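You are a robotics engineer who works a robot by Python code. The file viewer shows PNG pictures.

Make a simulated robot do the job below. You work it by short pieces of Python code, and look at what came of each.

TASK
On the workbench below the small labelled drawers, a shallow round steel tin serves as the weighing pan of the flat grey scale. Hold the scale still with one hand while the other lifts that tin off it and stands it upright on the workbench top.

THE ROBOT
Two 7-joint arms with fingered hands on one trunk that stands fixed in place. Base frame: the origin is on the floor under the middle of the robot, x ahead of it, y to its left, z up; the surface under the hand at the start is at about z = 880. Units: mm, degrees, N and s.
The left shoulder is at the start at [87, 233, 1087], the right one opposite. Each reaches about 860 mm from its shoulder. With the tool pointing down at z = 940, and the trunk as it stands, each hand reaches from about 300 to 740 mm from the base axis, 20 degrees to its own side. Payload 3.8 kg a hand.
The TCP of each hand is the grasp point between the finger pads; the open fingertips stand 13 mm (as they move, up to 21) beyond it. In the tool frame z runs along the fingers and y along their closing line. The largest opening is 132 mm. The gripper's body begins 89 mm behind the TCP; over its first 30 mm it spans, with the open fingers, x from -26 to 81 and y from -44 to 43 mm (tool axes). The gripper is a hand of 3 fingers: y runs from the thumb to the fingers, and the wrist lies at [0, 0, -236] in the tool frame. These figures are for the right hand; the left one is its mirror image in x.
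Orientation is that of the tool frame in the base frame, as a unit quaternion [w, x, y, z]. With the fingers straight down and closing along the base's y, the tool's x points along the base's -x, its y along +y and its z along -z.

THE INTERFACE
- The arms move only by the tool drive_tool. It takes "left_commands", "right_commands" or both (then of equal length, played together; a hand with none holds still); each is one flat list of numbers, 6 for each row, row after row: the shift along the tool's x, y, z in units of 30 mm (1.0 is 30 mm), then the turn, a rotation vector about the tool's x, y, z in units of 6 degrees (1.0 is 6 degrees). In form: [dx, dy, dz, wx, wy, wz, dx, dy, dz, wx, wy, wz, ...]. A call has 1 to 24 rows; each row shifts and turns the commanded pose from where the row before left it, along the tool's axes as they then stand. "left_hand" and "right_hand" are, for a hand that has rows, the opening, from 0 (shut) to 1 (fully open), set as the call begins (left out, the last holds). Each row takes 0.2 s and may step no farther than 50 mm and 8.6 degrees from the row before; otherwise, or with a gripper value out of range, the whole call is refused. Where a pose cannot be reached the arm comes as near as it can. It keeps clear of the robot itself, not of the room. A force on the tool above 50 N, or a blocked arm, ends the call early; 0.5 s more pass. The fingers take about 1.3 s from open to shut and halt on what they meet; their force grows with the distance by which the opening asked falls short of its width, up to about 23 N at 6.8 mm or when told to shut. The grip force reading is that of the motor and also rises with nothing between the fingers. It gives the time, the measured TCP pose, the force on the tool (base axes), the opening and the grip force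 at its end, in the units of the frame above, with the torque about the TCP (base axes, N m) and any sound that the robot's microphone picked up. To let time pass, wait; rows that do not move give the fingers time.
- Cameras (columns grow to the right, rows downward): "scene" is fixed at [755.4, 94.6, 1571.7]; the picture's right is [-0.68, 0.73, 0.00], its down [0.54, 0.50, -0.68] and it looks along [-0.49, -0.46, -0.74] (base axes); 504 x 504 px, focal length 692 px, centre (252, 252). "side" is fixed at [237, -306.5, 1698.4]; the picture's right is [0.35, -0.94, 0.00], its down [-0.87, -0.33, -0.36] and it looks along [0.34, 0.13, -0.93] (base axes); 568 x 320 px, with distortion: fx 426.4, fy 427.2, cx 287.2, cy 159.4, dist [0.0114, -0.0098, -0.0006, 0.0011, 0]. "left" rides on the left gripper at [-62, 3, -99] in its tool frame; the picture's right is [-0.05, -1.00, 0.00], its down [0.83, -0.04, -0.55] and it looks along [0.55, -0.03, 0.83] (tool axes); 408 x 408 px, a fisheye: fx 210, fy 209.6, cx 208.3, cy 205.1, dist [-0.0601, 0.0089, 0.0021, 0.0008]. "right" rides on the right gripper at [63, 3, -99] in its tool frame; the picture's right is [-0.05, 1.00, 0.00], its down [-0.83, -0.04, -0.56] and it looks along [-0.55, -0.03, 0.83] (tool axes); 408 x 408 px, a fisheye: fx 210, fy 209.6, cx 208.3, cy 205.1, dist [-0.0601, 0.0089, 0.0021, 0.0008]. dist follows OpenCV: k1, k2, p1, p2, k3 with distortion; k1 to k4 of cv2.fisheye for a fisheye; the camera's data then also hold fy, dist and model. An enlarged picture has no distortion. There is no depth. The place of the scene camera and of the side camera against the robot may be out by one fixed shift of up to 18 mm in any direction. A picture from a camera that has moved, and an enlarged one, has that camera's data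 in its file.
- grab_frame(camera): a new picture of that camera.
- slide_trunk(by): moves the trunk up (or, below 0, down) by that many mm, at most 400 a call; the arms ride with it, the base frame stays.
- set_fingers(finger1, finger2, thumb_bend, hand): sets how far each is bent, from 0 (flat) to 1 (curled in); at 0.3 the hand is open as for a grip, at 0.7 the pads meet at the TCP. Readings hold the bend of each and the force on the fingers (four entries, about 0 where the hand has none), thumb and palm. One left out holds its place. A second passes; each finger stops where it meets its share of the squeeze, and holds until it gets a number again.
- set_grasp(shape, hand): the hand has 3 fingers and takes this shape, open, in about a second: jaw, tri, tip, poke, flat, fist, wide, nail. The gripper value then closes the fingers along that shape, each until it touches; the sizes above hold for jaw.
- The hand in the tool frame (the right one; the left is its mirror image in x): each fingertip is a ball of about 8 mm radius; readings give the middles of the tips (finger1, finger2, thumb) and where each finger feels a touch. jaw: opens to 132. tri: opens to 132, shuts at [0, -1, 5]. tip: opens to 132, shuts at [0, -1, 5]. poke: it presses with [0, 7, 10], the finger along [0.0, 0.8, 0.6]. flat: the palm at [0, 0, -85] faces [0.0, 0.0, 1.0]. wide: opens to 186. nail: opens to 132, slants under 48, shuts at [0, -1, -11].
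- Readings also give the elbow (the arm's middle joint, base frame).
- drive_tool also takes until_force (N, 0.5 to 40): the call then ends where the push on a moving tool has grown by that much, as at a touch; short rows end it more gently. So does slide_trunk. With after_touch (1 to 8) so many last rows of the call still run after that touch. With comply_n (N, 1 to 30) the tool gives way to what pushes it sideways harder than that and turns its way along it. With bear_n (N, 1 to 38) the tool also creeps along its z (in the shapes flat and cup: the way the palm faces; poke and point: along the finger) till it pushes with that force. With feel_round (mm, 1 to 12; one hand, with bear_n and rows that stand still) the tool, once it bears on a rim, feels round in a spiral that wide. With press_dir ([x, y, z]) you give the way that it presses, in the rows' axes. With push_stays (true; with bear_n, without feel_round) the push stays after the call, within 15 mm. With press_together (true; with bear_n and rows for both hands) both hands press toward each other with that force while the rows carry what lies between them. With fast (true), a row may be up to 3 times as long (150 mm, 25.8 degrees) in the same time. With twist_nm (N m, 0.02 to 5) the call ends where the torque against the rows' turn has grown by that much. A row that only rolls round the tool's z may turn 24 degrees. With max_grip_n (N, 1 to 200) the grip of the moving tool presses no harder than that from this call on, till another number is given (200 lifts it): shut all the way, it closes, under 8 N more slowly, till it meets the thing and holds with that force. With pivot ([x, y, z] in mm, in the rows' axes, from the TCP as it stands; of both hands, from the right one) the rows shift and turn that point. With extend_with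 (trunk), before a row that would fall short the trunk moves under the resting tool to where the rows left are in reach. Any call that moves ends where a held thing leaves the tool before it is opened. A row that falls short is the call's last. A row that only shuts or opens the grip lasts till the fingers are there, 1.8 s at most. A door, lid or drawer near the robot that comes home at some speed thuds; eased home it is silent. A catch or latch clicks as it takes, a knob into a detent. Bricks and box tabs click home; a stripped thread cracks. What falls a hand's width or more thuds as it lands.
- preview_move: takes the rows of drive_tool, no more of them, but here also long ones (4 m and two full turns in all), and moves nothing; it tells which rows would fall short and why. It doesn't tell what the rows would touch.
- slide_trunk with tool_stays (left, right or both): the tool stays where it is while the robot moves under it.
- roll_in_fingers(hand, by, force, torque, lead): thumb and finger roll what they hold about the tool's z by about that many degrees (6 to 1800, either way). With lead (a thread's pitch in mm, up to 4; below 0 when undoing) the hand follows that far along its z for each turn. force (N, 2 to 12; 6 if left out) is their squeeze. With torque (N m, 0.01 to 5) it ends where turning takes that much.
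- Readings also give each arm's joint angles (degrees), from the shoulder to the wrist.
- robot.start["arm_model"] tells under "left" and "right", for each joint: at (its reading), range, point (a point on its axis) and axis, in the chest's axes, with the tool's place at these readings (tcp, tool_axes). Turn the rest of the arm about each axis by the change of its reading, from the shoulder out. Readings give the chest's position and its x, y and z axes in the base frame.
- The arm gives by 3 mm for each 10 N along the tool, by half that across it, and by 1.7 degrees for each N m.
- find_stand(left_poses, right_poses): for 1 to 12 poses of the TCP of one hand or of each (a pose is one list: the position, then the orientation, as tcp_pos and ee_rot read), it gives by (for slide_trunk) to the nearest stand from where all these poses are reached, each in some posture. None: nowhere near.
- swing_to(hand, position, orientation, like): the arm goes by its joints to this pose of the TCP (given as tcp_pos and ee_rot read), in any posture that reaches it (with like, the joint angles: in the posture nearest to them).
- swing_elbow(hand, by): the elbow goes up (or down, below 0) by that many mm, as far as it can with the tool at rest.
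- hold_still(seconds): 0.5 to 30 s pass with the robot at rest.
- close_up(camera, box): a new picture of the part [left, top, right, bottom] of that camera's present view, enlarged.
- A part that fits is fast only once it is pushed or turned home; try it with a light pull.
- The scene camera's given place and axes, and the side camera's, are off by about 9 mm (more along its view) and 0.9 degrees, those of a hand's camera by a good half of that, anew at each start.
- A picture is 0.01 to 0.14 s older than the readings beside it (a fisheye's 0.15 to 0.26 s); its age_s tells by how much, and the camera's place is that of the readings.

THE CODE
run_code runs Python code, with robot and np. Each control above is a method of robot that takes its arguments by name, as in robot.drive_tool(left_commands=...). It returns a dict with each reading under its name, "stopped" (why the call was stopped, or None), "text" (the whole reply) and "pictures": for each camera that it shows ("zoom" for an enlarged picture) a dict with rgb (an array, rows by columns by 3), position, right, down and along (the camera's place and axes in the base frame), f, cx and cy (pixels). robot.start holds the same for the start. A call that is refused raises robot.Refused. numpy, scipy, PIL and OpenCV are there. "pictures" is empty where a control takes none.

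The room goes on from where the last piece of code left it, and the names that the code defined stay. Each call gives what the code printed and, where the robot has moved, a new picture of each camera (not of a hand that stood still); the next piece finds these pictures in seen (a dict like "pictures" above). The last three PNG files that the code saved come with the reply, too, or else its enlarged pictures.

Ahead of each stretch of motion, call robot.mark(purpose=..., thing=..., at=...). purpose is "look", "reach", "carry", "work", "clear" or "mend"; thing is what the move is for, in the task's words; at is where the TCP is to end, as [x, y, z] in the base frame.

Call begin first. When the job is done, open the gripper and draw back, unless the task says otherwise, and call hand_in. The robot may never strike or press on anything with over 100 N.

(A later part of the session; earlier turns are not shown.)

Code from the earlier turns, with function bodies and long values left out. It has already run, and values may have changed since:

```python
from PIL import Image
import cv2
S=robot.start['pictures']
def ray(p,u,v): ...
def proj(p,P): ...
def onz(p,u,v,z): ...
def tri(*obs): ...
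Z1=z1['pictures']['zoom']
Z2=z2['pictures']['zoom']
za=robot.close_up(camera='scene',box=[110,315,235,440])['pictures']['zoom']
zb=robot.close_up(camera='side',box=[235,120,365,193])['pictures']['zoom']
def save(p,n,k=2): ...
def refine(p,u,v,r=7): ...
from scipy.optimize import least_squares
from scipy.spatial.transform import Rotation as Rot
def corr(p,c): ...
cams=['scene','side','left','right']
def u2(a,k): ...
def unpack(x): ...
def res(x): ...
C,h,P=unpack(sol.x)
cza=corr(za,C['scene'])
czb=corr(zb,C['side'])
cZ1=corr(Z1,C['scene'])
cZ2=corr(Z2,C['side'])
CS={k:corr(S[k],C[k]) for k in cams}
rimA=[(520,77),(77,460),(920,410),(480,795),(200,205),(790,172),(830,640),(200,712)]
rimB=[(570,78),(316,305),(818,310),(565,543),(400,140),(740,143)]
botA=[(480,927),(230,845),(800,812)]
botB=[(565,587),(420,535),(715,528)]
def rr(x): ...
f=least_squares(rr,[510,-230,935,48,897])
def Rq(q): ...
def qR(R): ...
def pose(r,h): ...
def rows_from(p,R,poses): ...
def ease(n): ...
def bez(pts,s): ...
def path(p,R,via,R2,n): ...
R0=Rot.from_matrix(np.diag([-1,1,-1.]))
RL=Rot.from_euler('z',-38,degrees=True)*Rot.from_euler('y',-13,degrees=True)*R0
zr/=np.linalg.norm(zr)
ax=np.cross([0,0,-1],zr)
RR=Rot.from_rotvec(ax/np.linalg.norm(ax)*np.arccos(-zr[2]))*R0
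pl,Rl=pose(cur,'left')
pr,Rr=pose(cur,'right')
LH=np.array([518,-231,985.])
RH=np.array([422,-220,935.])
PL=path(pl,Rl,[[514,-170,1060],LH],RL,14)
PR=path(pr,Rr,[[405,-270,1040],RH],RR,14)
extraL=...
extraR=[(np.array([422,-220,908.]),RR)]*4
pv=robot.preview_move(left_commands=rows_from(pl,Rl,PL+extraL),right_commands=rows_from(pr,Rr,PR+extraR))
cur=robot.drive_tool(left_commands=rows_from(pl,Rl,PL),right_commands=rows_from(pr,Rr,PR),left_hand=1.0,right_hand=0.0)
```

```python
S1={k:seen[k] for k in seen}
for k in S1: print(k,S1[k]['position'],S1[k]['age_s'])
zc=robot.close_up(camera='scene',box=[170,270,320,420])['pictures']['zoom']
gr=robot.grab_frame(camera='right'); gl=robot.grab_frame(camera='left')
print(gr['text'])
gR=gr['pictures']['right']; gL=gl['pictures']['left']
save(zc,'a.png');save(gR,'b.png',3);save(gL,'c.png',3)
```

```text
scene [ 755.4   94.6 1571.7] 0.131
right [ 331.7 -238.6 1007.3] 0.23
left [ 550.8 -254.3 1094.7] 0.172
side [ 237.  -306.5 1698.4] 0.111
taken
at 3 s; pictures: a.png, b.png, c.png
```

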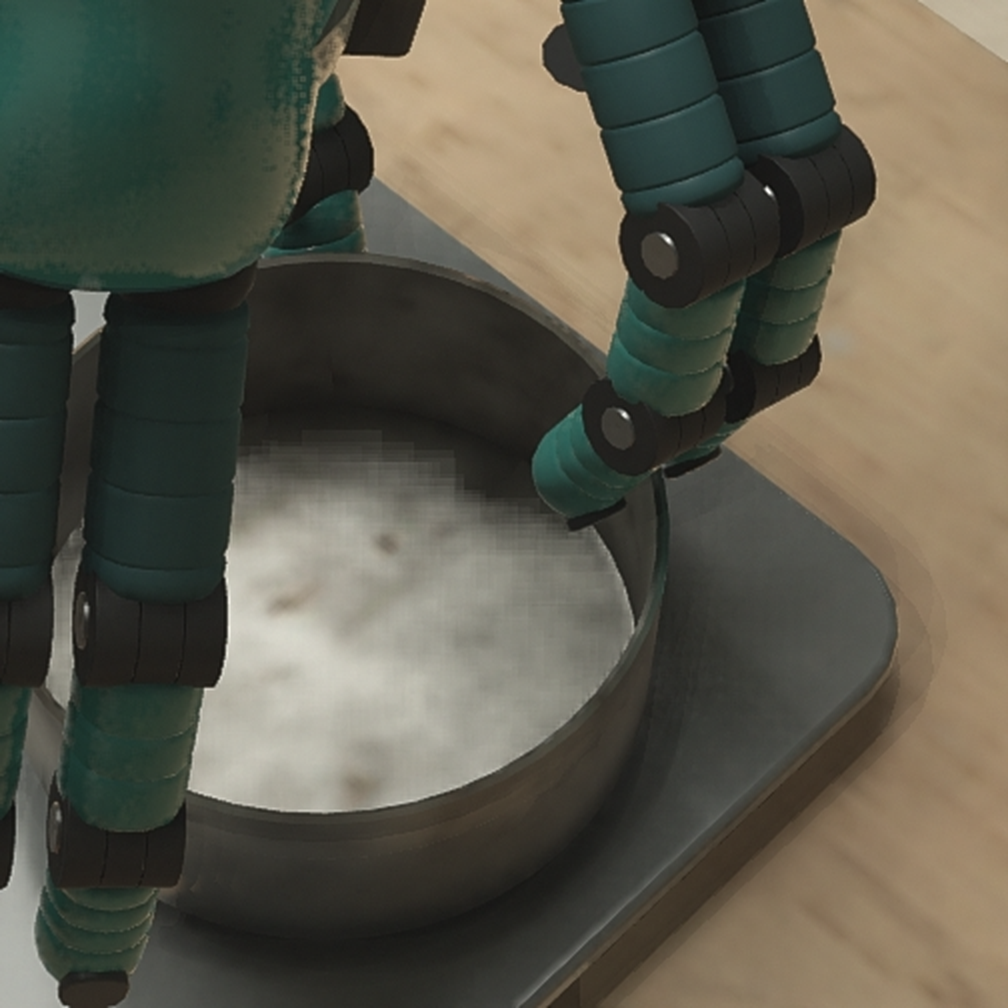

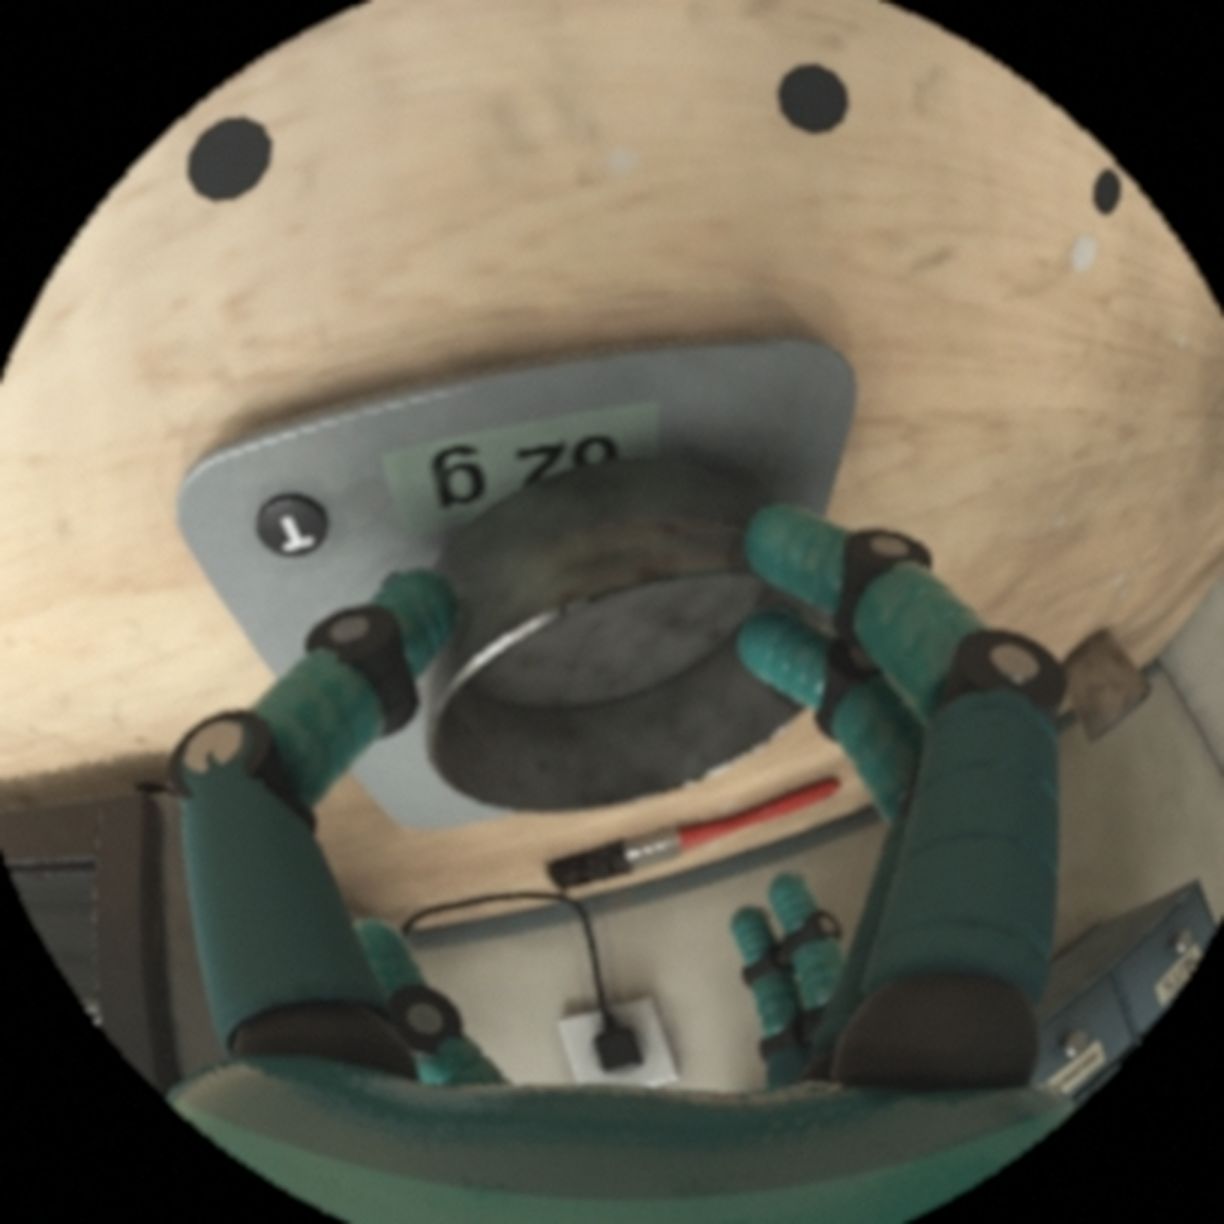

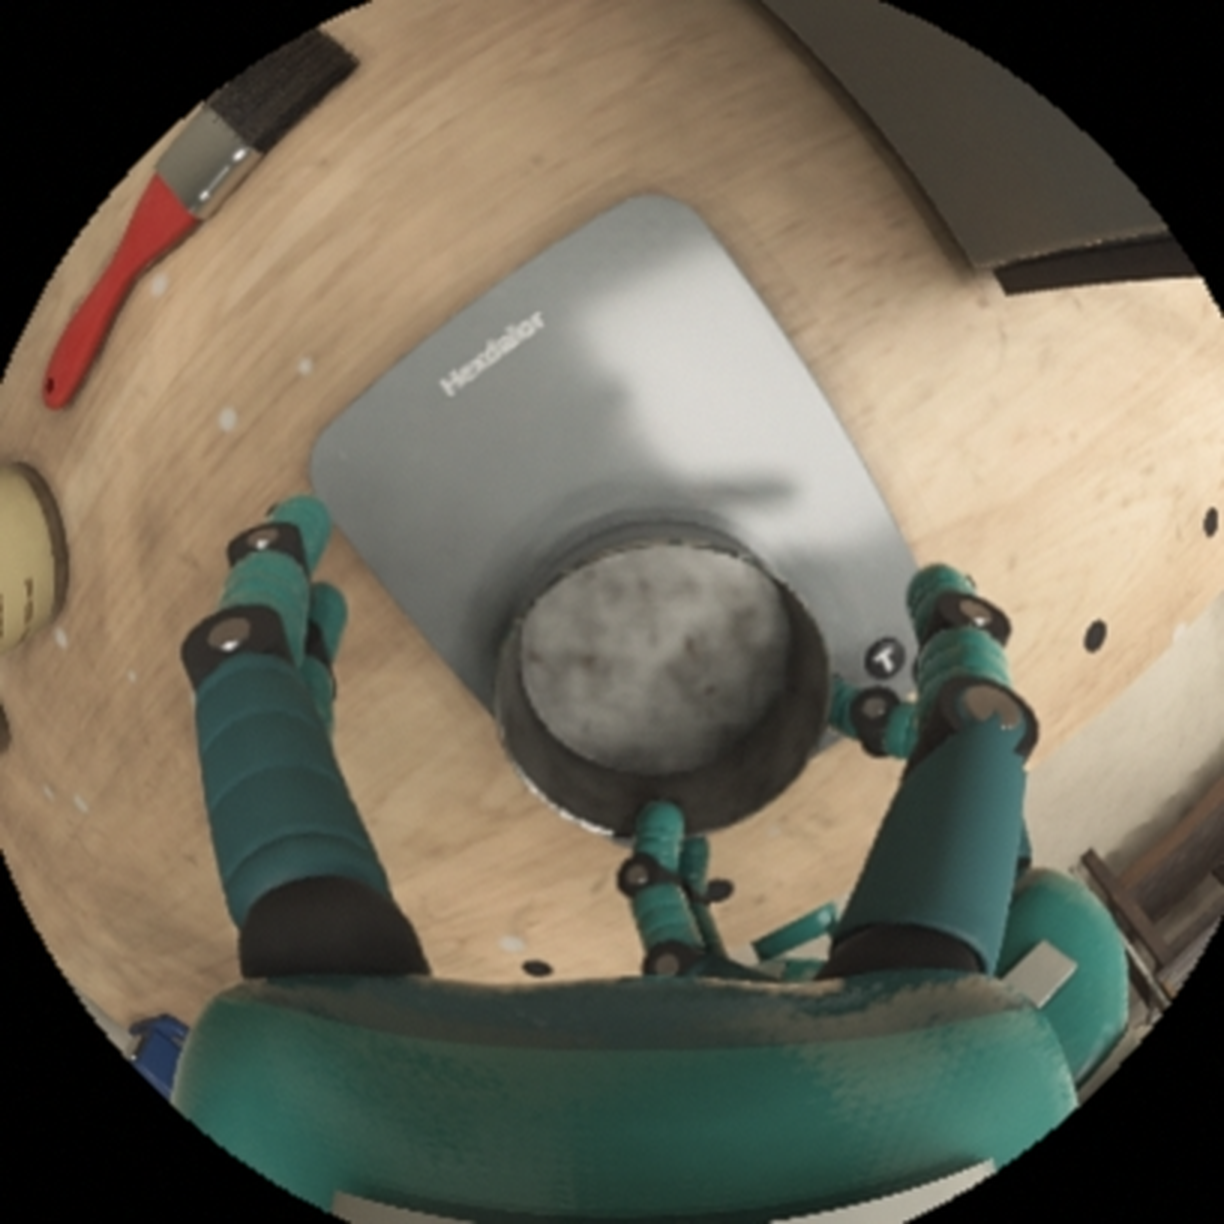

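```python
print(cur['stopped'],[k for k in cur.keys()])
czc=corr(zc,C['scene'])
rimC=[(330,254),(520,312),(667,510),(625,665),(500,775),(330,825),(200,803),(100,328)]
def fitc(obs,x0):
    def rr(x):
        return [np.hypot(*(onz(p,*a,z)[:2]-x[:2]))-x[2] for p,l,z in obs for a in l]
    f=least_squares(rr,x0); return f.x,np.round(f.fun,1)
print('scene',fitc([(czc,[u2(a,2) for a in rimC],935.8)],[468,-218,54]))
rimL=[(660,538),(560,570),(498,700),(540,795),(620,838),(760,808),(829,690),(790,590)]
print('left raw',fitc([(gL,[u2(a,3) for a in rimL],935.8)],[468,-218,54]))
rimR=[(430,740),(470,660),(560,605),(700,568),(480,797),(580,810),(700,780),(790,718)]
print('right raw',fitc([(gR,[u2(a,3) for a in rimR],935.8)],[468,-218,54]))
print('T',onz(gL,*u2((885,657),3),898),onz(gR,*u2((292,525),3),898),tri((gL,*u2((885,657),3)),(gR,*u2((292,525),3))))
print('holes R',onz(gR,*u2((229,158),3),878),onz(gR,*u2((813,98),3),878),onz(gR,*u2((1106,191),3),878))
print('holes L',onz(gL,*u2((1095,635),3),878),onz(gL,*u2((718,889),3),878),onz(gL,*u2((538,968),3),878))
print('p1,p2',onz(gL,*u2((227,419),3),878),onz(gL,*u2((158,285),3),878))
for a in [(480,300),(800,345),(400,600),(860,460)]: print(onz(gL,*u2(a,3),897))
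p,R=pose(cur,'right'); print(p+R.apply(cur['right_fingertips']))
```

```text
None ['stopped', 'text', 't', 'left_tcp_pos', 'left_ee_rot', 'left_contact_force', 'left_wrist_torque', 'left_width', 'left_finger_force', 'left_shape', 'left_bend', 'left_finger forces', 'left_fingertips', 'left_joint angles', 'left_elbow', 'right_tcp_pos', 'right_ee_rot', 'right_contact_force', 'right_wrist_torque', 'right_width', 'right_finger_force', 'right_shape', 'right_bend', 'right_finger forces', 'right_fingertips', 'right_joint angles', 'right_elbow', "left joints allow a turn about the tool's z of", "right joints allow a turn about the tool's z of", 'trunk travel left (down, up)', 'chest position', 'chest axes', 'pictures']
scene (array([ 467.63, -213.23,   53.72]), array([ 0.3, -1.2,  1. ,  0.2, -0.5,  0.4, -0.4,  0.4]))
left raw (array([ 471.04, -213.36,   49.96]), array([ 0.7,  0.9, -1.4, -0.3,  1.2,  0. , -0.6, -0.4]))
right raw (array([ 470.26, -214.17,   53.91]), array([-0.4,  0.9,  0.3, -0. , -1.5,  0.4,  2.1, -1.9]))
T [ 420.86 -281.65  898.  ] [ 415.41 -285.32  898.  ] (array([ 417.9, -284.3,  894.7]), [2.3, 2.3])
holes R [ 333.81 -279.52  878.  ] [ 335.3  -158.64  878.  ] [336.72 -37.07 878.  ]
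holes L [ 342.63 -390.13  878.  ] [ 340.14 -163.1   878.  ] [338.62 -46.58 878.  ]
p1,p2 [ 644.83 -126.59  878.  ] [ 725.33 -131.56  878.  ]
[ 602.59 -236.32  897.  ]
[ 532.61 -310.89  897.  ]
[ 539.53 -151.65  897.  ]
[ 489.58 -307.91  897.  ]
[[ 412.86 -187.35  935.11]
 [ 434.81 -188.53  942.53]
 [ 426.56 -252.95  922.57]]
at 3 s; pictures: none, as the robot has not moved
```

```python
TIN=np.array([469.5,-213.5])
RL2=Rot.from_euler('z',8,degrees=True)*Rot.from_euler('x',-16,degrees=True)*R0
RR2=Rot.from_euler('y',-8,degrees=True)*R0
print(RL2.as_matrix(),RR2.as_matrix(), RL2.apply([[12,8,5],[-12,8,5],[0,-9,4]]))
pl,Rl=pose(cur,'left'); pr,Rr=pose(cur,'right')
PL=path(pl,Rl,[[560,-205,990],[566,-200,930]],RL2,11)
PR=path(pr,Rr,[[415,-218,960],[450,-214,964],[*TIN,952]],RR2,11)
exL=[(np.array([566,-200,910.]),RL2)]*4
exR=[(np.array([*TIN,921.]),RR2),(np.array([*TIN,965.]),RR2),(np.array([408,-412,950.]),RR2),(np.array([408,-412,902.]),RR2)]
pv=robot.preview_move(left_commands=rows_from(pl,Rl,PL+exL),right_commands=rows_from(pr,Rr,PR+exR))
print(pv['text'])
if 'every row is in reach' in pv['text']:
    robot.mark(purpose='mend',thing='tin has slid forward: right hand opens over the tin, left hand goes to the back of the scale',at=[*map(float,TIN),952])
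    cur=robot.drive_tool(left_commands=rows_from(pl,Rl,PL),right_commands=rows_from(pr,Rr,PR),left_hand=0.0,right_hand=1.0)
    print(cur['text'])
```

```text
[[-0.99 -0.13  0.04]
 [-0.14  0.95 -0.27]
 [ 0.   -0.28 -0.96]] [[-0.99  0.    0.14]
 [ 0.    1.    0.  ]
 [-0.14  0.   -0.99]] [[-12.76   4.58  -7.01]
 [ 11.     7.92  -7.01]
 [  1.36  -9.66  -1.36]]
every row is in reach
left fingertips at the last pose, as now bent (base frame): [[568.0, -131.0, 884.0], [544.0, -134.0, 884.0], [575.0, -274.0, 927.0]]
right fingertips at the last pose, as now bent (base frame): [[397.0, -383.0, 894.0], [420.0, -383.0, 897.0], [408.0, -450.0, 896.0]]
t: 6.0
left_tcp_pos: [564.7, -200.6, 930.4]
left_ee_rot: [0.009, -0.067, 0.988, -0.141]
left_contact_force: [-0.9, 1.0, -0.7]
left_wrist_torque: [-0.02, 0.01, -0.01]
left_width: 71.0
left_finger_force: 0.0
left_shape: jaw
left_bend: [0.5, 0.5, 0.47]
left_finger forces: [0.0, 0.0, 0.1, 0.1, 0.1, 0.0]
left_fingertips: [[-12.3, 39.1, 5.3], [11.4, 40.3, 5.5], [0.1, -46.9, 3.4]]
left_joint angles: [126.5, 9.2, -70.2, 41.7, -82.2, 81.8, -22.4]
left_elbow: [382.1, 102.8, 1121.8]
right_tcp_pos: [469.6, -214.5, 950.5]
right_ee_rot: [0.067, 0.0, 0.998, 0.002]
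right_contact_force: [0.3, 0.0, -0.2]
right_wrist_torque: [-0.01, 0.02, -0.01]
right_width: 131.6
right_finger_force: 0.0
right_shape: jaw
right_bend: [0.3, 0.3, 0.3]
right_finger forces: [0.0, 0.0, 0.0, 0.0, 0.0, 0.1]
right_fingertips: [[12.2, 74.6, 5.4], [-11.4, 73.8, 5.3], [0.1, -75.0, 4.3]]
right_joint angles: [-8.2, 147.0, 39.7, 111.0, -55.5, 60.8, 139.4]
right_elbow: [229.7, -405.6, 1290.3]
left joints allow a turn about the tool's z of: [150.0, -190.0]
right joints allow a turn about the tool's z of: [30.0, -320.0]
trunk travel left (down, up): [-375.0, 107.0]
chest position: [42.1, 0.2, 1073.2]
chest axes: [[0.8923, 0.0, -0.4514], [0.0, 1.0, 0.0001], [0.4514, -0.0001, 0.8923]]
at 6 s; pictures: scene, right, left, side
```

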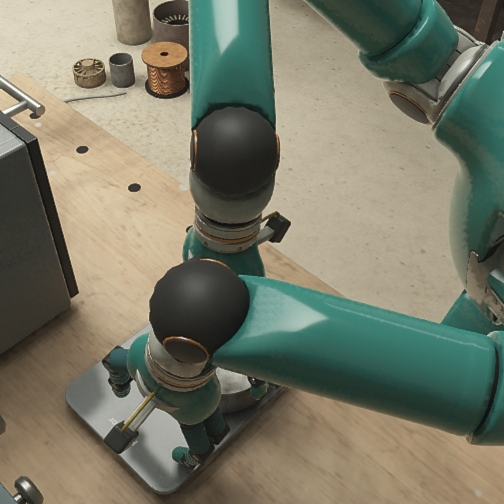

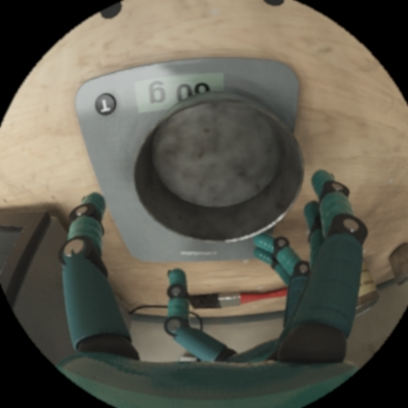

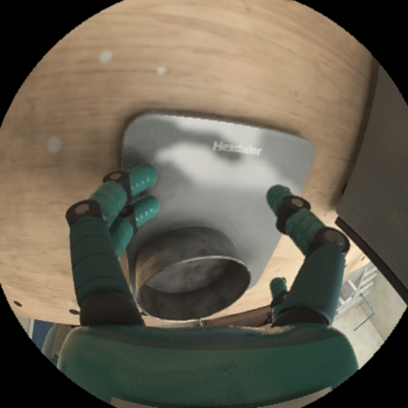

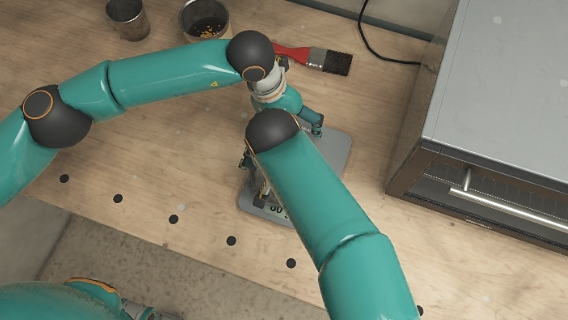

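```python
S2={k:seen[k] for k in seen}
def overlay(p,name,cs,pts=(),k=3):
    im=cv2.resize(p['rgb'],None,fx=k,fy=k,interpolation=cv2.INTER_CUBIC)
    a=np.linspace(0,2*np.pi,60)
    for (x,y,z,r) in cs:
        for u,v in proj(p,np.stack([x+r*np.cos(a),y+r*np.sin(a),a*0+z],1)): cv2.circle(im,(int((u+.5)*k),int((v+.5)*k)),2,(255,0,0),-1)
    for X in pts:
        u,v=proj(p,np.array(X,float))[0]; cv2.circle(im,(int((u+.5)*k),int((v+.5)*k)),4,(255,255,0),-1)
    Image.fromarray(im).save(name)
def tips(r,h):
    p,R=pose(r,h); return list(p+R.apply(r[h+'_fingertips']))
sc=[(390,-313,897),(390,-150,897),(610,-150,897),(610,-313,897),(415,-285,898)]
overlay(S2['right'],'a.png',[(*TIN,935.8,54),(*TIN,897,54)],tips(cur,'right')+tips(cur,'left')+sc)
overlay(S2['left'],'b.png',[(*TIN,935.8,54),(*TIN,897,54)],tips(cur,'right')+tips(cur,'left')+sc)
print(tips(cur,'left'),tips(cur,'right'))
```

```text
[array([ 572.01, -163.22,  914.36]), array([ 548.38, -165.33,  913.86]), array([ 570.81, -246.17,  940.25])] [array([ 458.21, -139.88,  943.82]), array([ 481.59, -140.68,  947.07]), array([ 470.1 , -289.48,  945.93])]
at 6 s; pictures: a.png, b.png
```

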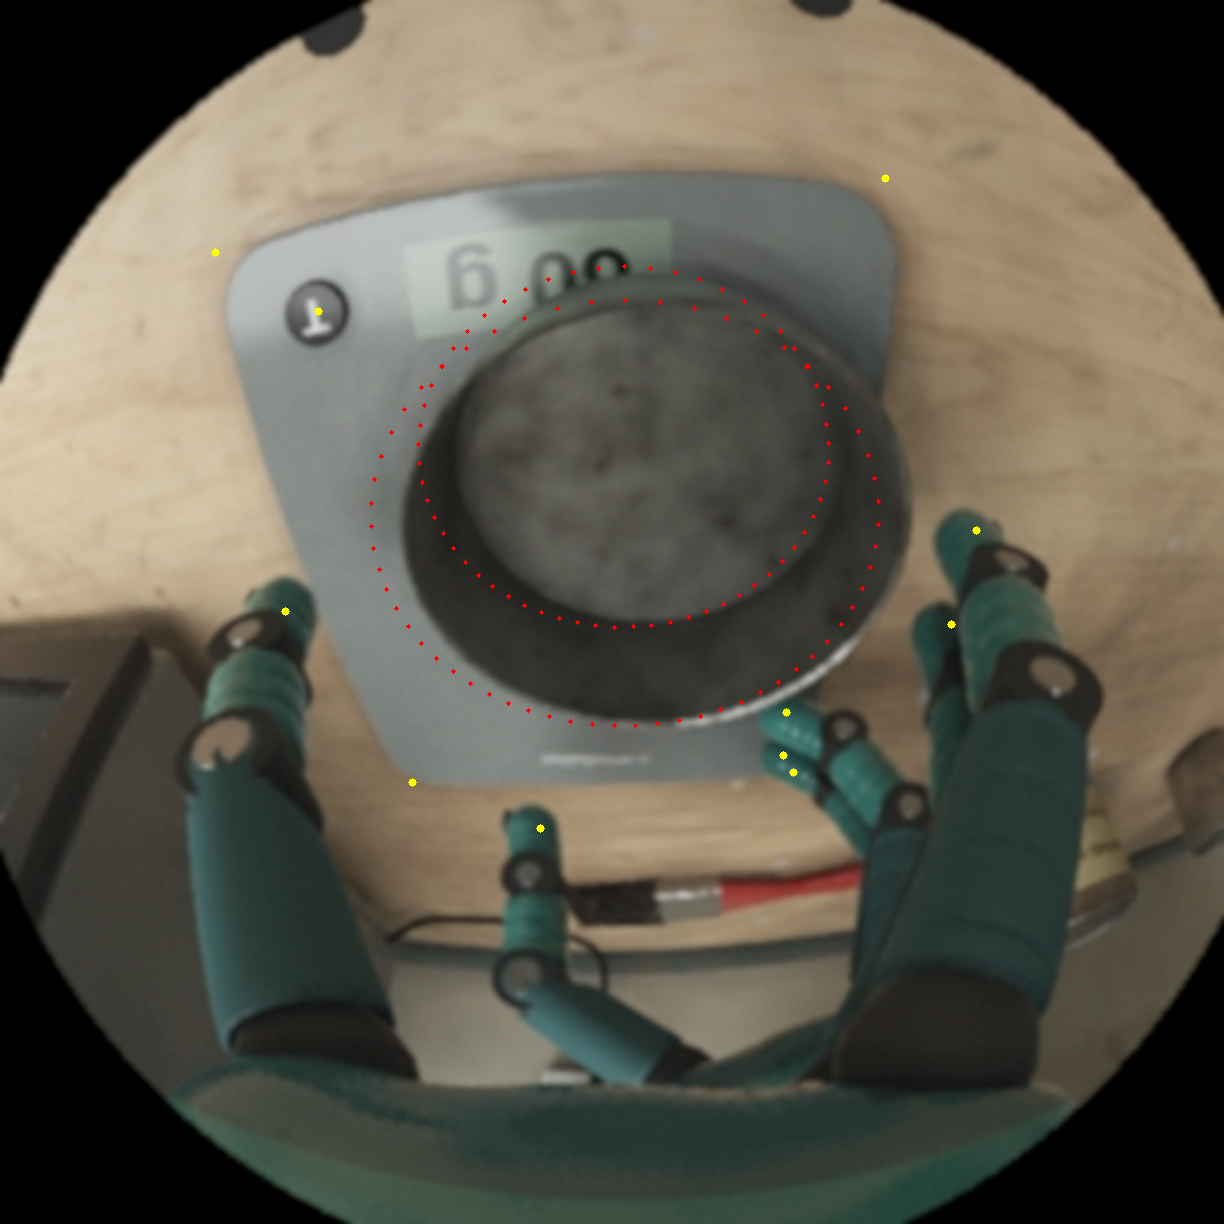

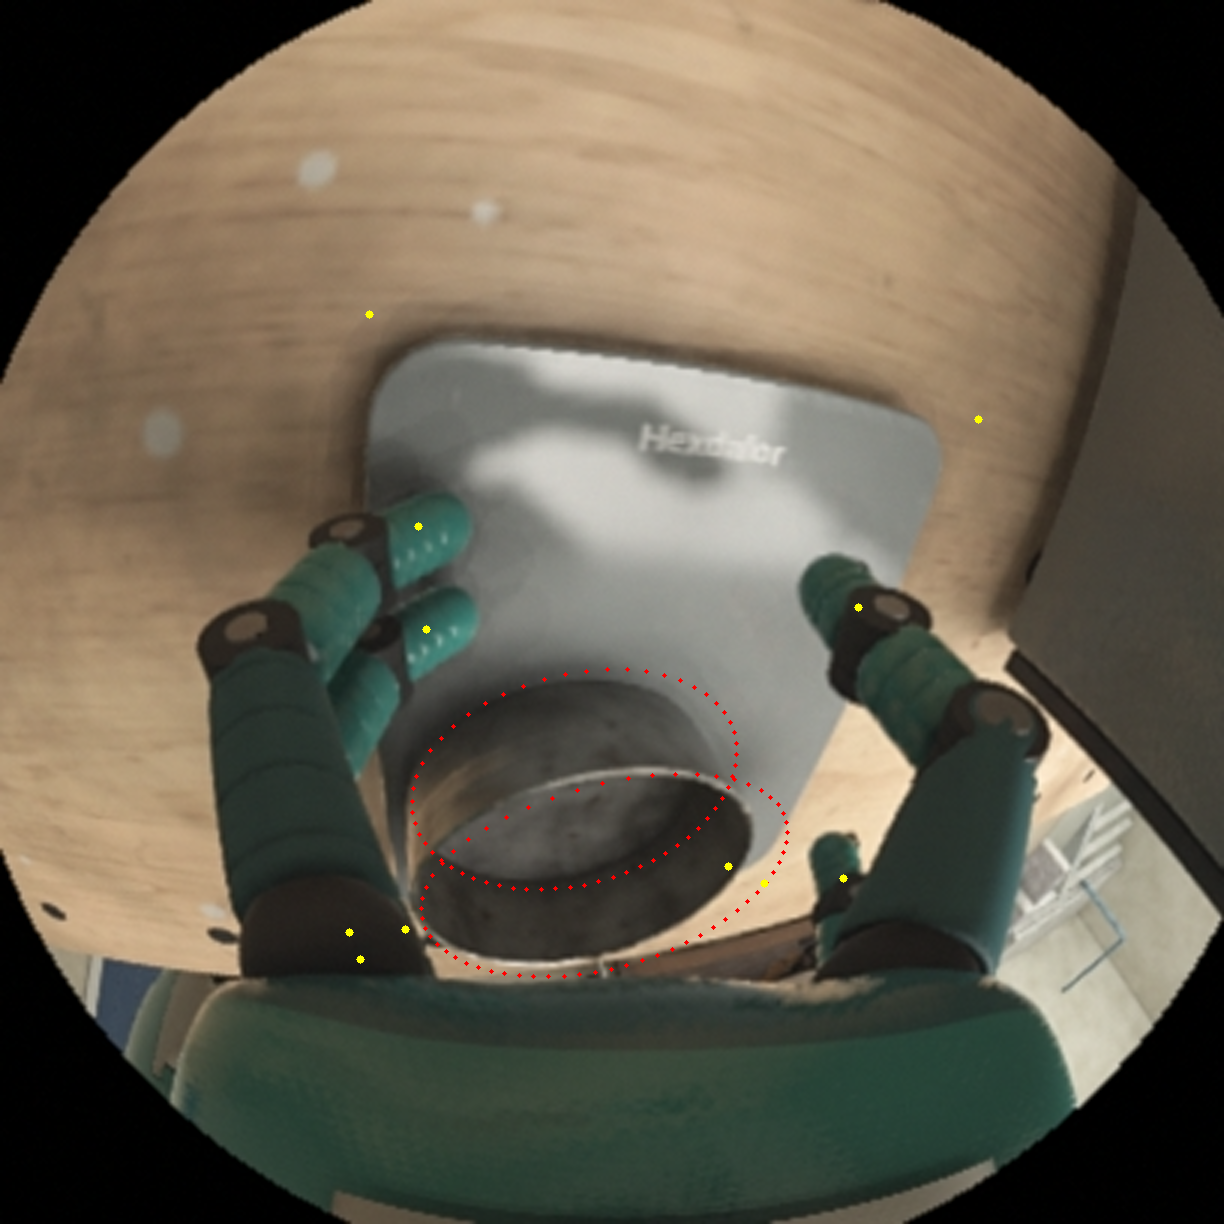

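```python
rimR=[(404,525),(660,722),(912,500),(660,298),(480,366),(840,365),(490,675),(830,675)]
c,e=fitc([(S2['right'],[u2(a,3) for a in rimR],935.8)],[468,-210,54]); print(c,e)
TIN=np.array([c[0],c[1]+1.0])
pl,Rl=pose(cur,'left'); pr,Rr=pose(cur,'right')
PL=path(pl,Rl,[[566,-202,924]],RL2,6)
PR=path(pr,Rr,[[*TIN,950],[*TIN,940],[*TIN,921]],RR2,6)
robot.mark(purpose='reach',thing='steel tin (right hand) and scale (left hand)',at=[*map(float,TIN),921])
cur=robot.drive_tool(left_commands=rows_from(pl,Rl,PL),right_commands=rows_from(pr,Rr,PR),left_hand=0.0)
print(cur['text'])
```

```text
[ 470.   -204.96   54.29] [ 0.5 -1.6 -0.5  0.3  0.3 -1.  -0.2  2.1]
t: 8.0
left_tcp_pos: [565.6, -203.5, 923.3]
left_ee_rot: [0.01, -0.068, 0.988, -0.141]
left_contact_force: [0.3, 0.0, 0.0]
left_wrist_torque: [0.02, -0.02, -0.01]
left_width: 8.4
left_finger_force: 0.1
left_shape: jaw
left_bend: [0.68, 0.68, 0.67]
left_finger forces: [0.0, 0.2, 0.1, 0.1, 0.0, 0.1]
left_fingertips: [[-12.0, 10.8, 6.0], [12.0, 11.4, 5.2], [-0.5, -15.7, 5.2]]
left_joint angles: [126.2, 8.4, -70.5, 40.8, -82.5, 81.2, -22.4]
left_elbow: [381.0, 104.3, 1118.2]
right_tcp_pos: [470.6, -204.2, 920.8]
right_ee_rot: [0.07, 0.001, 0.998, -0.001]
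right_contact_force: [0.2, 0.6, 0.0]
right_wrist_torque: [-0.02, 0.01, -0.01]
right_width: 131.6
right_finger_force: 0.1
right_shape: jaw
right_bend: [0.3, 0.3, 0.3]
right_finger forces: [0.1, 0.0, 0.1, 0.0, 0.0, 0.0]
right_fingertips: [[12.2, 74.6, 5.4], [-11.4, 73.8, 5.3], [0.1, -75.0, 4.3]]
right_joint angles: [-17.1, 146.3, 47.3, 112.5, -63.1, 60.3, 146.0]
right_elbow: [249.5, -410.3, 1265.4]
left joints allow a turn about the tool's z of: [150.0, -190.0]
right joints allow a turn about the tool's z of: [20.0, -320.0]
trunk travel left (down, up): [-375.0, 107.0]
chest position: [42.1, 0.2, 1072.7]
chest axes: [[0.892, 0.0, -0.452], [0.0, 1.0, 0.0001], [0.452, 0.0, 0.892]]
at 8 s; pictures: scene, right, left, side
```

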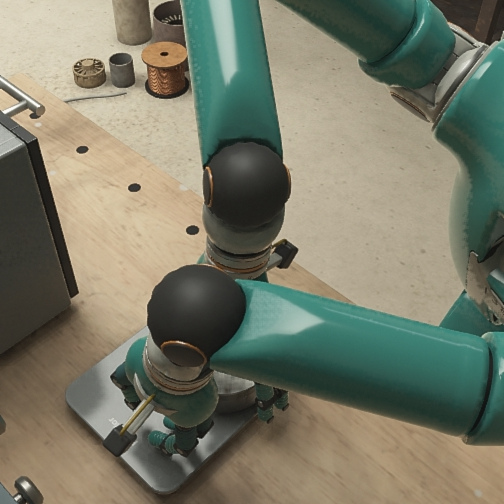

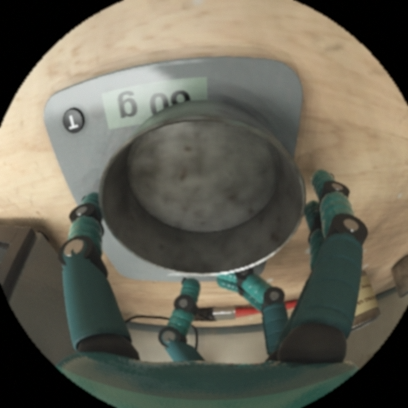

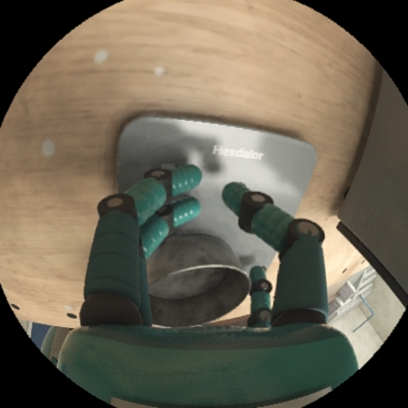

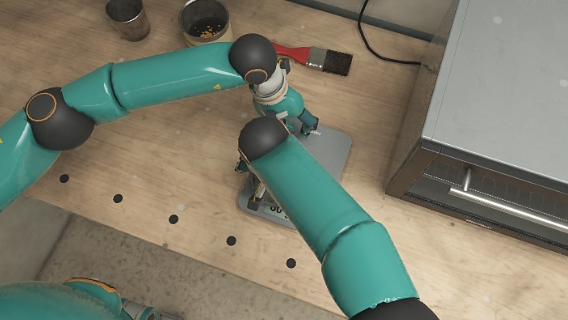

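```python
pl,Rl=pose(cur,'left')
robot.mark(purpose='work',thing='hold the flat grey scale still',at=[566,-203,910])
PL=[(pl+np.array([0,0,-4.0*i]),Rl) for i in range(1,7)]
cur=robot.drive_tool(left_commands=rows_from(pl,Rl,PL),until_force=3)
print(cur['text'])
if cur['stopped']:
    pl,Rl=pose(cur,'left')
    dn=[float(v) for v in Rl.inv().apply([0,0,-1])]
    cur=robot.drive_tool(left_commands=[0]*12,bear_n=6,push_stays=True,press_dir=dn)
    print(cur['text'])
```

```text
t: 9.6
left_tcp_pos: [567.4, -202.5, 910.8]
left_ee_rot: [0.01, -0.069, 0.988, -0.141]
left_contact_force: [0.2, 0.2, 0.9]
left_wrist_torque: [-0.02, -0.02, -0.01]
left_width: 0.1
left_finger_force: 23.0
left_shape: jaw
left_bend: [0.73, 0.73, 0.71]
left_finger forces: [0.0, 0.0, 0.0, 0.0, 0.0, 0.0]
left_fingertips: [[-12.0, 1.4, 3.8], [11.4, 1.0, 3.5], [0.5, -3.1, 2.3]]
left_joint angles: [125.0, 8.4, -71.0, 41.4, -83.0, 80.1, -22.4]
left_elbow: [385.3, 104.2, 1109.6]
right_tcp_pos: [470.4, -204.0, 920.9]
right_ee_rot: [0.07, 0.0, 0.998, -0.001]
right_contact_force: [-1.1, 0.0, 0.5]
right_wrist_torque: [0.0, 0.0, 0.03]
right_width: 131.6
right_finger_force: 0.1
right_shape: jaw
right_bend: [0.3, 0.3, 0.3]
right_finger forces: [0.0, 0.0, 0.0, 0.1, 0.0, 0.1]
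right_fingertips: [[12.2, 74.6, 5.4], [-11.4, 73.8, 5.3], [0.1, -75.0, 4.3]]
right_joint angles: [-17.1, 146.3, 47.3, 112.5, -63.1, 60.2, 146.0]
right_elbow: [249.5, -410.3, 1265.4]
left joints allow a turn about the tool's z of: [150.0, -190.0]
trunk travel left (down, up): [-374.0, 108.0]
chest position: [41.9, 0.4, 1072.8]
chest axes: [[0.8921, 0.0, -0.4519], [0.0, 1.0, 0.0], [0.4519, 0.0, 0.8921]]
stopped in row 5 (left hand): the force on the tool changed by as much as was asked; the commanded pose now lies on the row's line, as far along as the tool got
t: 10.5
left_tcp_pos: [567.3, -202.2, 910.4]
left_ee_rot: [0.01, -0.069, 0.987, -0.142]
left_contact_force: [0.2, 2.4, 5.1]
left_mean force: [0.12, 0.76, 3.92]
left_still pressing with: 6
left_wrist_torque: [0.0, -0.03, 0.0]
left_width: 0.1
left_finger_force: 22.8
left_shape: jaw
left_bend: [0.73, 0.73, 0.71]
left_finger forces: [0.0, 0.1, 0.0, 0.0, 0.1, 0.1]
left_fingertips: [[-12.0, 1.4, 3.8], [11.4, 1.0, 3.5], [0.5, -3.1, 2.3]]
left_joint angles: [124.8, 8.5, -71.0, 41.6, -83.0, 79.9, -22.3]
left_elbow: [384.3, 105.1, 1111.4]
right_tcp_pos: [470.2, -203.9, 921.1]
right_ee_rot: [0.07, 0.0, 0.998, -0.001]
right_contact_force: [0.8, -0.3, -0.4]
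right_mean force: [0.05, -0.06, -0.21]
right_wrist_torque: [-0.02, 0.01, -0.06]
right_width: 131.6
right_finger_force: 0.0
right_shape: jaw
right_bend: [0.3, 0.3, 0.3]
right_finger forces: [0.0, 0.0, 0.0, 0.1, 0.1, 0.0]
right_fingertips: [[12.2, 74.6, 5.4], [-11.4, 73.8, 5.3], [0.1, -75.0, 4.3]]
right_joint angles: [-17.1, 146.3, 47.3, 112.5, -63.1, 60.2, 146.0]
right_elbow: [248.9, -408.5, 1266.0]
left joints allow a turn about the tool's z of: [150.0, -190.0]
trunk travel left (down, up): [-374.0, 108.0]
chest position: [41.6, 0.5, 1072.8]
chest axes: [[0.8923, -0.0001, -0.4515], [0.0, 1.0, -0.0002], [0.4515, 0.0002, 0.8923]]
at 11 s; pictures: scene, left, side
```

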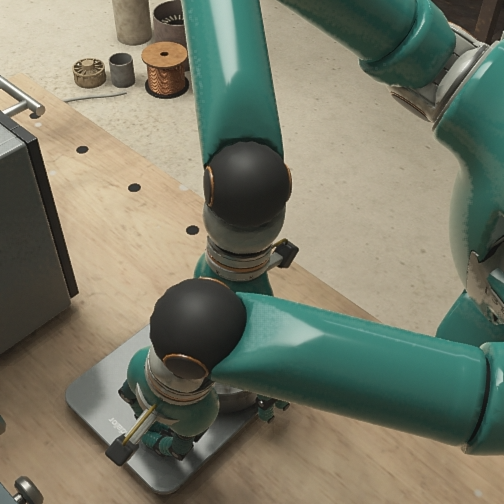

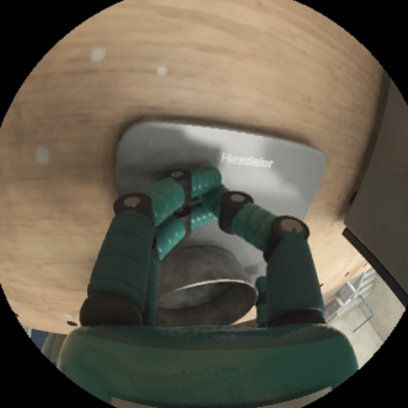

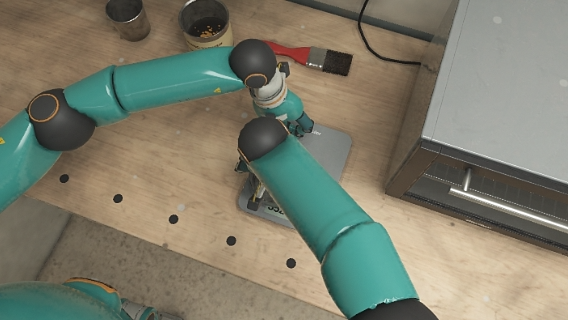

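```python
robot.mark(purpose='reach',thing='steel tin',at=[470,-204,921])
cur=robot.drive_tool(right_commands=[0]*6,right_hand=0.0,max_grip_n=10)
print(cur['text'])
```

```text
t: 12.9
left_tcp_pos: [566.1, -202.1, 909.2]
left_ee_rot: [0.01, -0.07, 0.987, -0.141]
left_contact_force: [-0.3, 2.2, 5.4]
left_mean force: [-0.27, 2.06, 5.88]
left_still pressing with: 6
left_wrist_torque: [-0.02, 0.0, 0.02]
left_width: 0.1
left_finger_force: 22.5
left_shape: jaw
left_bend: [0.73, 0.73, 0.71]
left_finger forces: [0.0, 0.0, 0.1, 0.0, 0.0, 0.0]
left_fingertips: [[-11.8, 0.0, 3.4], [11.8, -0.1, 4.5], [0.5, -3.1, 2.3]]
left_joint angles: [124.9, 8.4, -71.0, 41.4, -83.1, 79.9, -22.4]
left_elbow: [382.3, 105.5, 1109.9]
right_tcp_pos: [470.2, -203.8, 921.2]
right_ee_rot: [0.07, 0.0, 0.998, 0.0]
right_contact_force: [0.2, -0.7, -0.5]
right_mean force: [0.21, -0.24, 0.0]
right_wrist_torque: [0.04, -0.01, 0.0]
right_width: 98.2
right_finger_force: 10.0
right_shape: jaw
right_bend: [0.41, 0.42, 0.4]
right_finger forces: [5.2, 5.7, 0.0, 0.0, 10.8, 0.1]
right_fingertips: [[12.3, 57.5, 5.1], [-12.9, 54.8, 4.8], [-0.2, -58.7, 3.8]]
right_touch: [[10.9, 51.7, 5.5], [-9.9, 50.0, 5.1], [1.3, -53.2, -17.1]]
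right_joint angles: [-17.1, 146.2, 47.3, 112.5, -63.1, 60.2, 146.0]
right_elbow: [251.0, -407.9, 1264.1]
right joints allow a turn about the tool's z of: [20.0, -320.0]
trunk travel left (down, up): [-374.0, 108.0]
chest position: [41.6, 0.6, 1072.8]
chest axes: [[0.8923, -0.0001, -0.4515], [0.0, 1.0, -0.0003], [0.4515, 0.0003, 0.8923]]
at 13 s; pictures: scene, right, side
```

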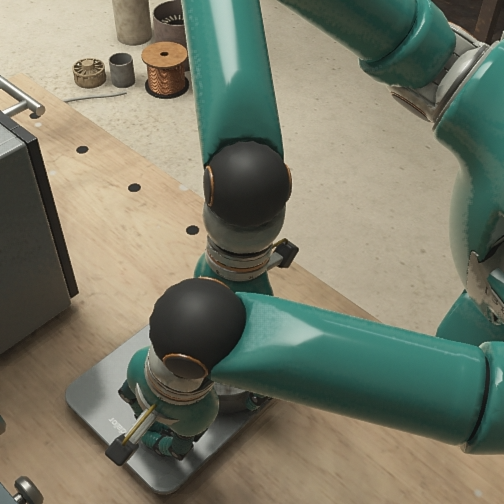

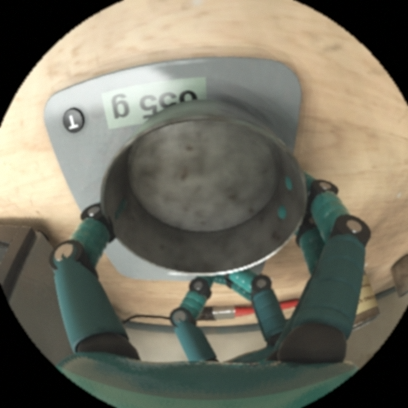

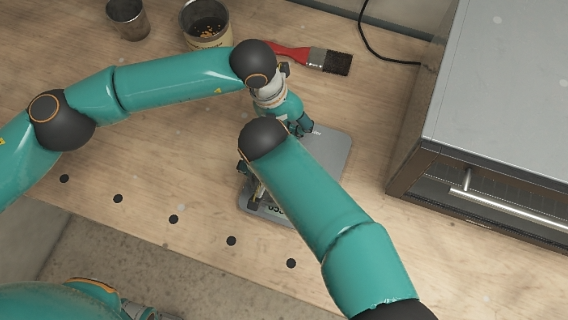

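```python
pr,Rr=pose(cur,'right')
DEST=np.array([408,-410.])
PR=path(pr,Rr,[[pr[0],pr[1],965],[pr[0]-5,pr[1],990],[412,-405,990],[*DEST,960],[*DEST,916]],RR2,17)
print(np.array([p for p,_ in PR]).round(0))
rows=rows_from(pr,Rr,PR)
pv=robot.preview_move(right_commands=rows); print(pv['text'])
if 'every row is in reach' in pv['text']:
    robot.mark(purpose='carry',thing='steel tin',at=[408,-410,902])
    cur=robot.drive_tool(right_commands=rows)
    print(cur['text'])
```

```text
[[ 470. -204.  927.]
 [ 470. -204.  934.]
 [ 469. -206.  943.]
 [ 467. -211.  952.]
 [ 464. -221.  961.]
 [ 459. -238.  969.]
 [ 452. -261.  974.]
 [ 443. -290.  977.]
 [ 434. -321.  976.]
 [ 426. -350.  973.]
 [ 419. -374.  966.]
 [ 414. -391.  958.]
 [ 411. -402.  948.]
 [ 409. -407.  938.]
 [ 408. -409.  929.]
 [ 408. -410.  922.]
 [ 408. -410.  916.]]
every row is in reach
right fingertips at the last pose, as now bent (base frame): [[396.0, -353.0, 910.0], [420.0, -355.0, 913.0], [408.0, -469.0, 912.0]]
t: 19.1
left_tcp_pos: [566.3, -201.9, 910.2]
left_ee_rot: [0.01, -0.069, 0.987, -0.142]
left_contact_force: [-1.2, -0.3, 5.6]
left_still pressing with: 6
left_wrist_torque: [-0.04, -0.03, 0.0]
left_width: 0.1
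left_finger_force: 22.5
left_shape: jaw
left_bend: [0.74, 0.74, 0.72]
left_finger forces: [0.0, 0.0, 0.1, 0.0, 0.0, 0.1]
left_fingertips: [[-12.8, 0.3, 2.9], [12.2, 0.3, 2.8], [0.5, -3.1, 2.3]]
left_joint angles: [124.9, 8.7, -71.0, 41.9, -83.1, 79.9, -22.1]
left_elbow: [383.3, 104.3, 1106.5]
right_tcp_pos: [406.8, -410.0, 917.8]
right_ee_rot: [0.07, 0.0, 0.998, -0.001]
right_contact_force: [0.1, 0.2, -0.7]
right_wrist_torque: [0.03, 0.0, -0.02]
right_width: 97.2
right_finger_force: 9.6
right_shape: jaw
right_bend: [0.41, 0.42, 0.4]
right_finger forces: [5.1, 6.3, 0.0, 0.0, 10.9, 0.1]
right_fingertips: [[10.9, 56.4, 5.4], [-12.9, 54.8, 4.8], [-0.2, -58.7, 3.8]]
right_touch: [[11.0, 50.6, 5.3], [-9.7, 48.7, 5.7], [0.8, -52.8, -18.3]]
right_joint angles: [-7.9, 101.9, 44.3, 118.6, -80.7, 86.0, 124.7]
right_elbow: [113.6, -555.5, 1132.0]
right joints allow a turn about the tool's z of: [40.0, -290.0]
trunk travel left (down, up): [-374.0, 108.0]
chest position: [40.7, -0.0, 1071.8]
chest axes: [[0.8913, 0.0, -0.4534], [0.0, 1.0, -0.0001], [0.4534, 0.0001, 0.8913]]
at 19 s; pictures: scene, right, side
```

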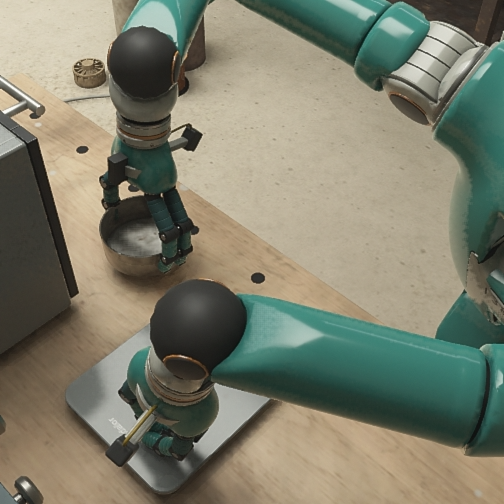

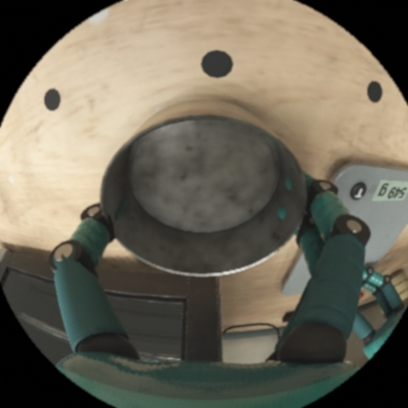

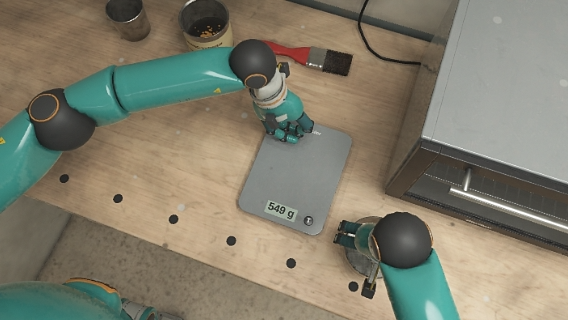

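```python
pr,Rr=pose(cur,'right')
robot.mark(purpose='carry',thing='steel tin',at=[407,-410,902])
PR=[(pr+np.array([0,0,-d]),Rr) for d in (5,10,13,16,19,22,25)]
cur=robot.drive_tool(right_commands=rows_from(pr,Rr,PR),until_force=2.5)
print(cur['text'])
```

```text
t: 20.6
left_tcp_pos: [566.3, -201.9, 910.2]
left_ee_rot: [0.01, -0.069, 0.987, -0.142]
left_contact_force: [0.4, 1.3, 5.5]
left_still pressing with: 6
left_wrist_torque: [-0.04, -0.01, 0.0]
left_width: 0.1
left_finger_force: 22.9
left_shape: jaw
left_bend: [0.74, 0.74, 0.72]
left_finger forces: [0.1, 0.1, 0.1, 0.1, 0.1, 0.0]
left_fingertips: [[-12.8, 0.3, 2.9], [12.2, 0.3, 2.8], [0.5, -3.1, 2.3]]
left_joint angles: [124.9, 8.7, -71.0, 41.9, -83.1, 79.9, -22.1]
left_elbow: [383.3, 104.3, 1106.5]
right_tcp_pos: [407.4, -408.9, 903.0]
right_ee_rot: [0.07, 0.0, 0.998, 0.0]
right_contact_force: [0.0, -0.5, 1.4]
right_wrist_torque: [0.02, 0.0, 0.0]
right_width: 96.5
right_finger_force: 10.2
right_shape: jaw
right_bend: [0.41, 0.42, 0.4]
right_finger forces: [4.9, 6.3, 0.0, 0.0, 11.2, 0.1]
right_fingertips: [[10.9, 56.4, 5.4], [-12.9, 54.8, 4.8], [-0.2, -58.7, 3.8]]
right_touch: [[10.8, 50.2, 4.7], [-9.8, 48.9, 3.7], [0.5, -52.3, -17.7]]
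right_joint angles: [-8.6, 102.2, 42.2, 119.0, -81.7, 83.3, 124.9]
right_elbow: [113.2, -555.0, 1131.0]
right joints allow a turn about the tool's z of: [40.0, -290.0]
trunk travel left (down, up): [-373.0, 109.0]
chest position: [40.7, -0.0, 1071.8]
chest axes: [[0.8913, 0.0, -0.4533], [0.0, 1.0, -0.0001], [0.4533, 0.0001, 0.8913]]
stopped in row 5 (right hand): the force on the tool changed by as much as was asked; the commanded pose now lies on the row's line, as far along as the tool got
at 21 s; pictures: scene, right, side
```

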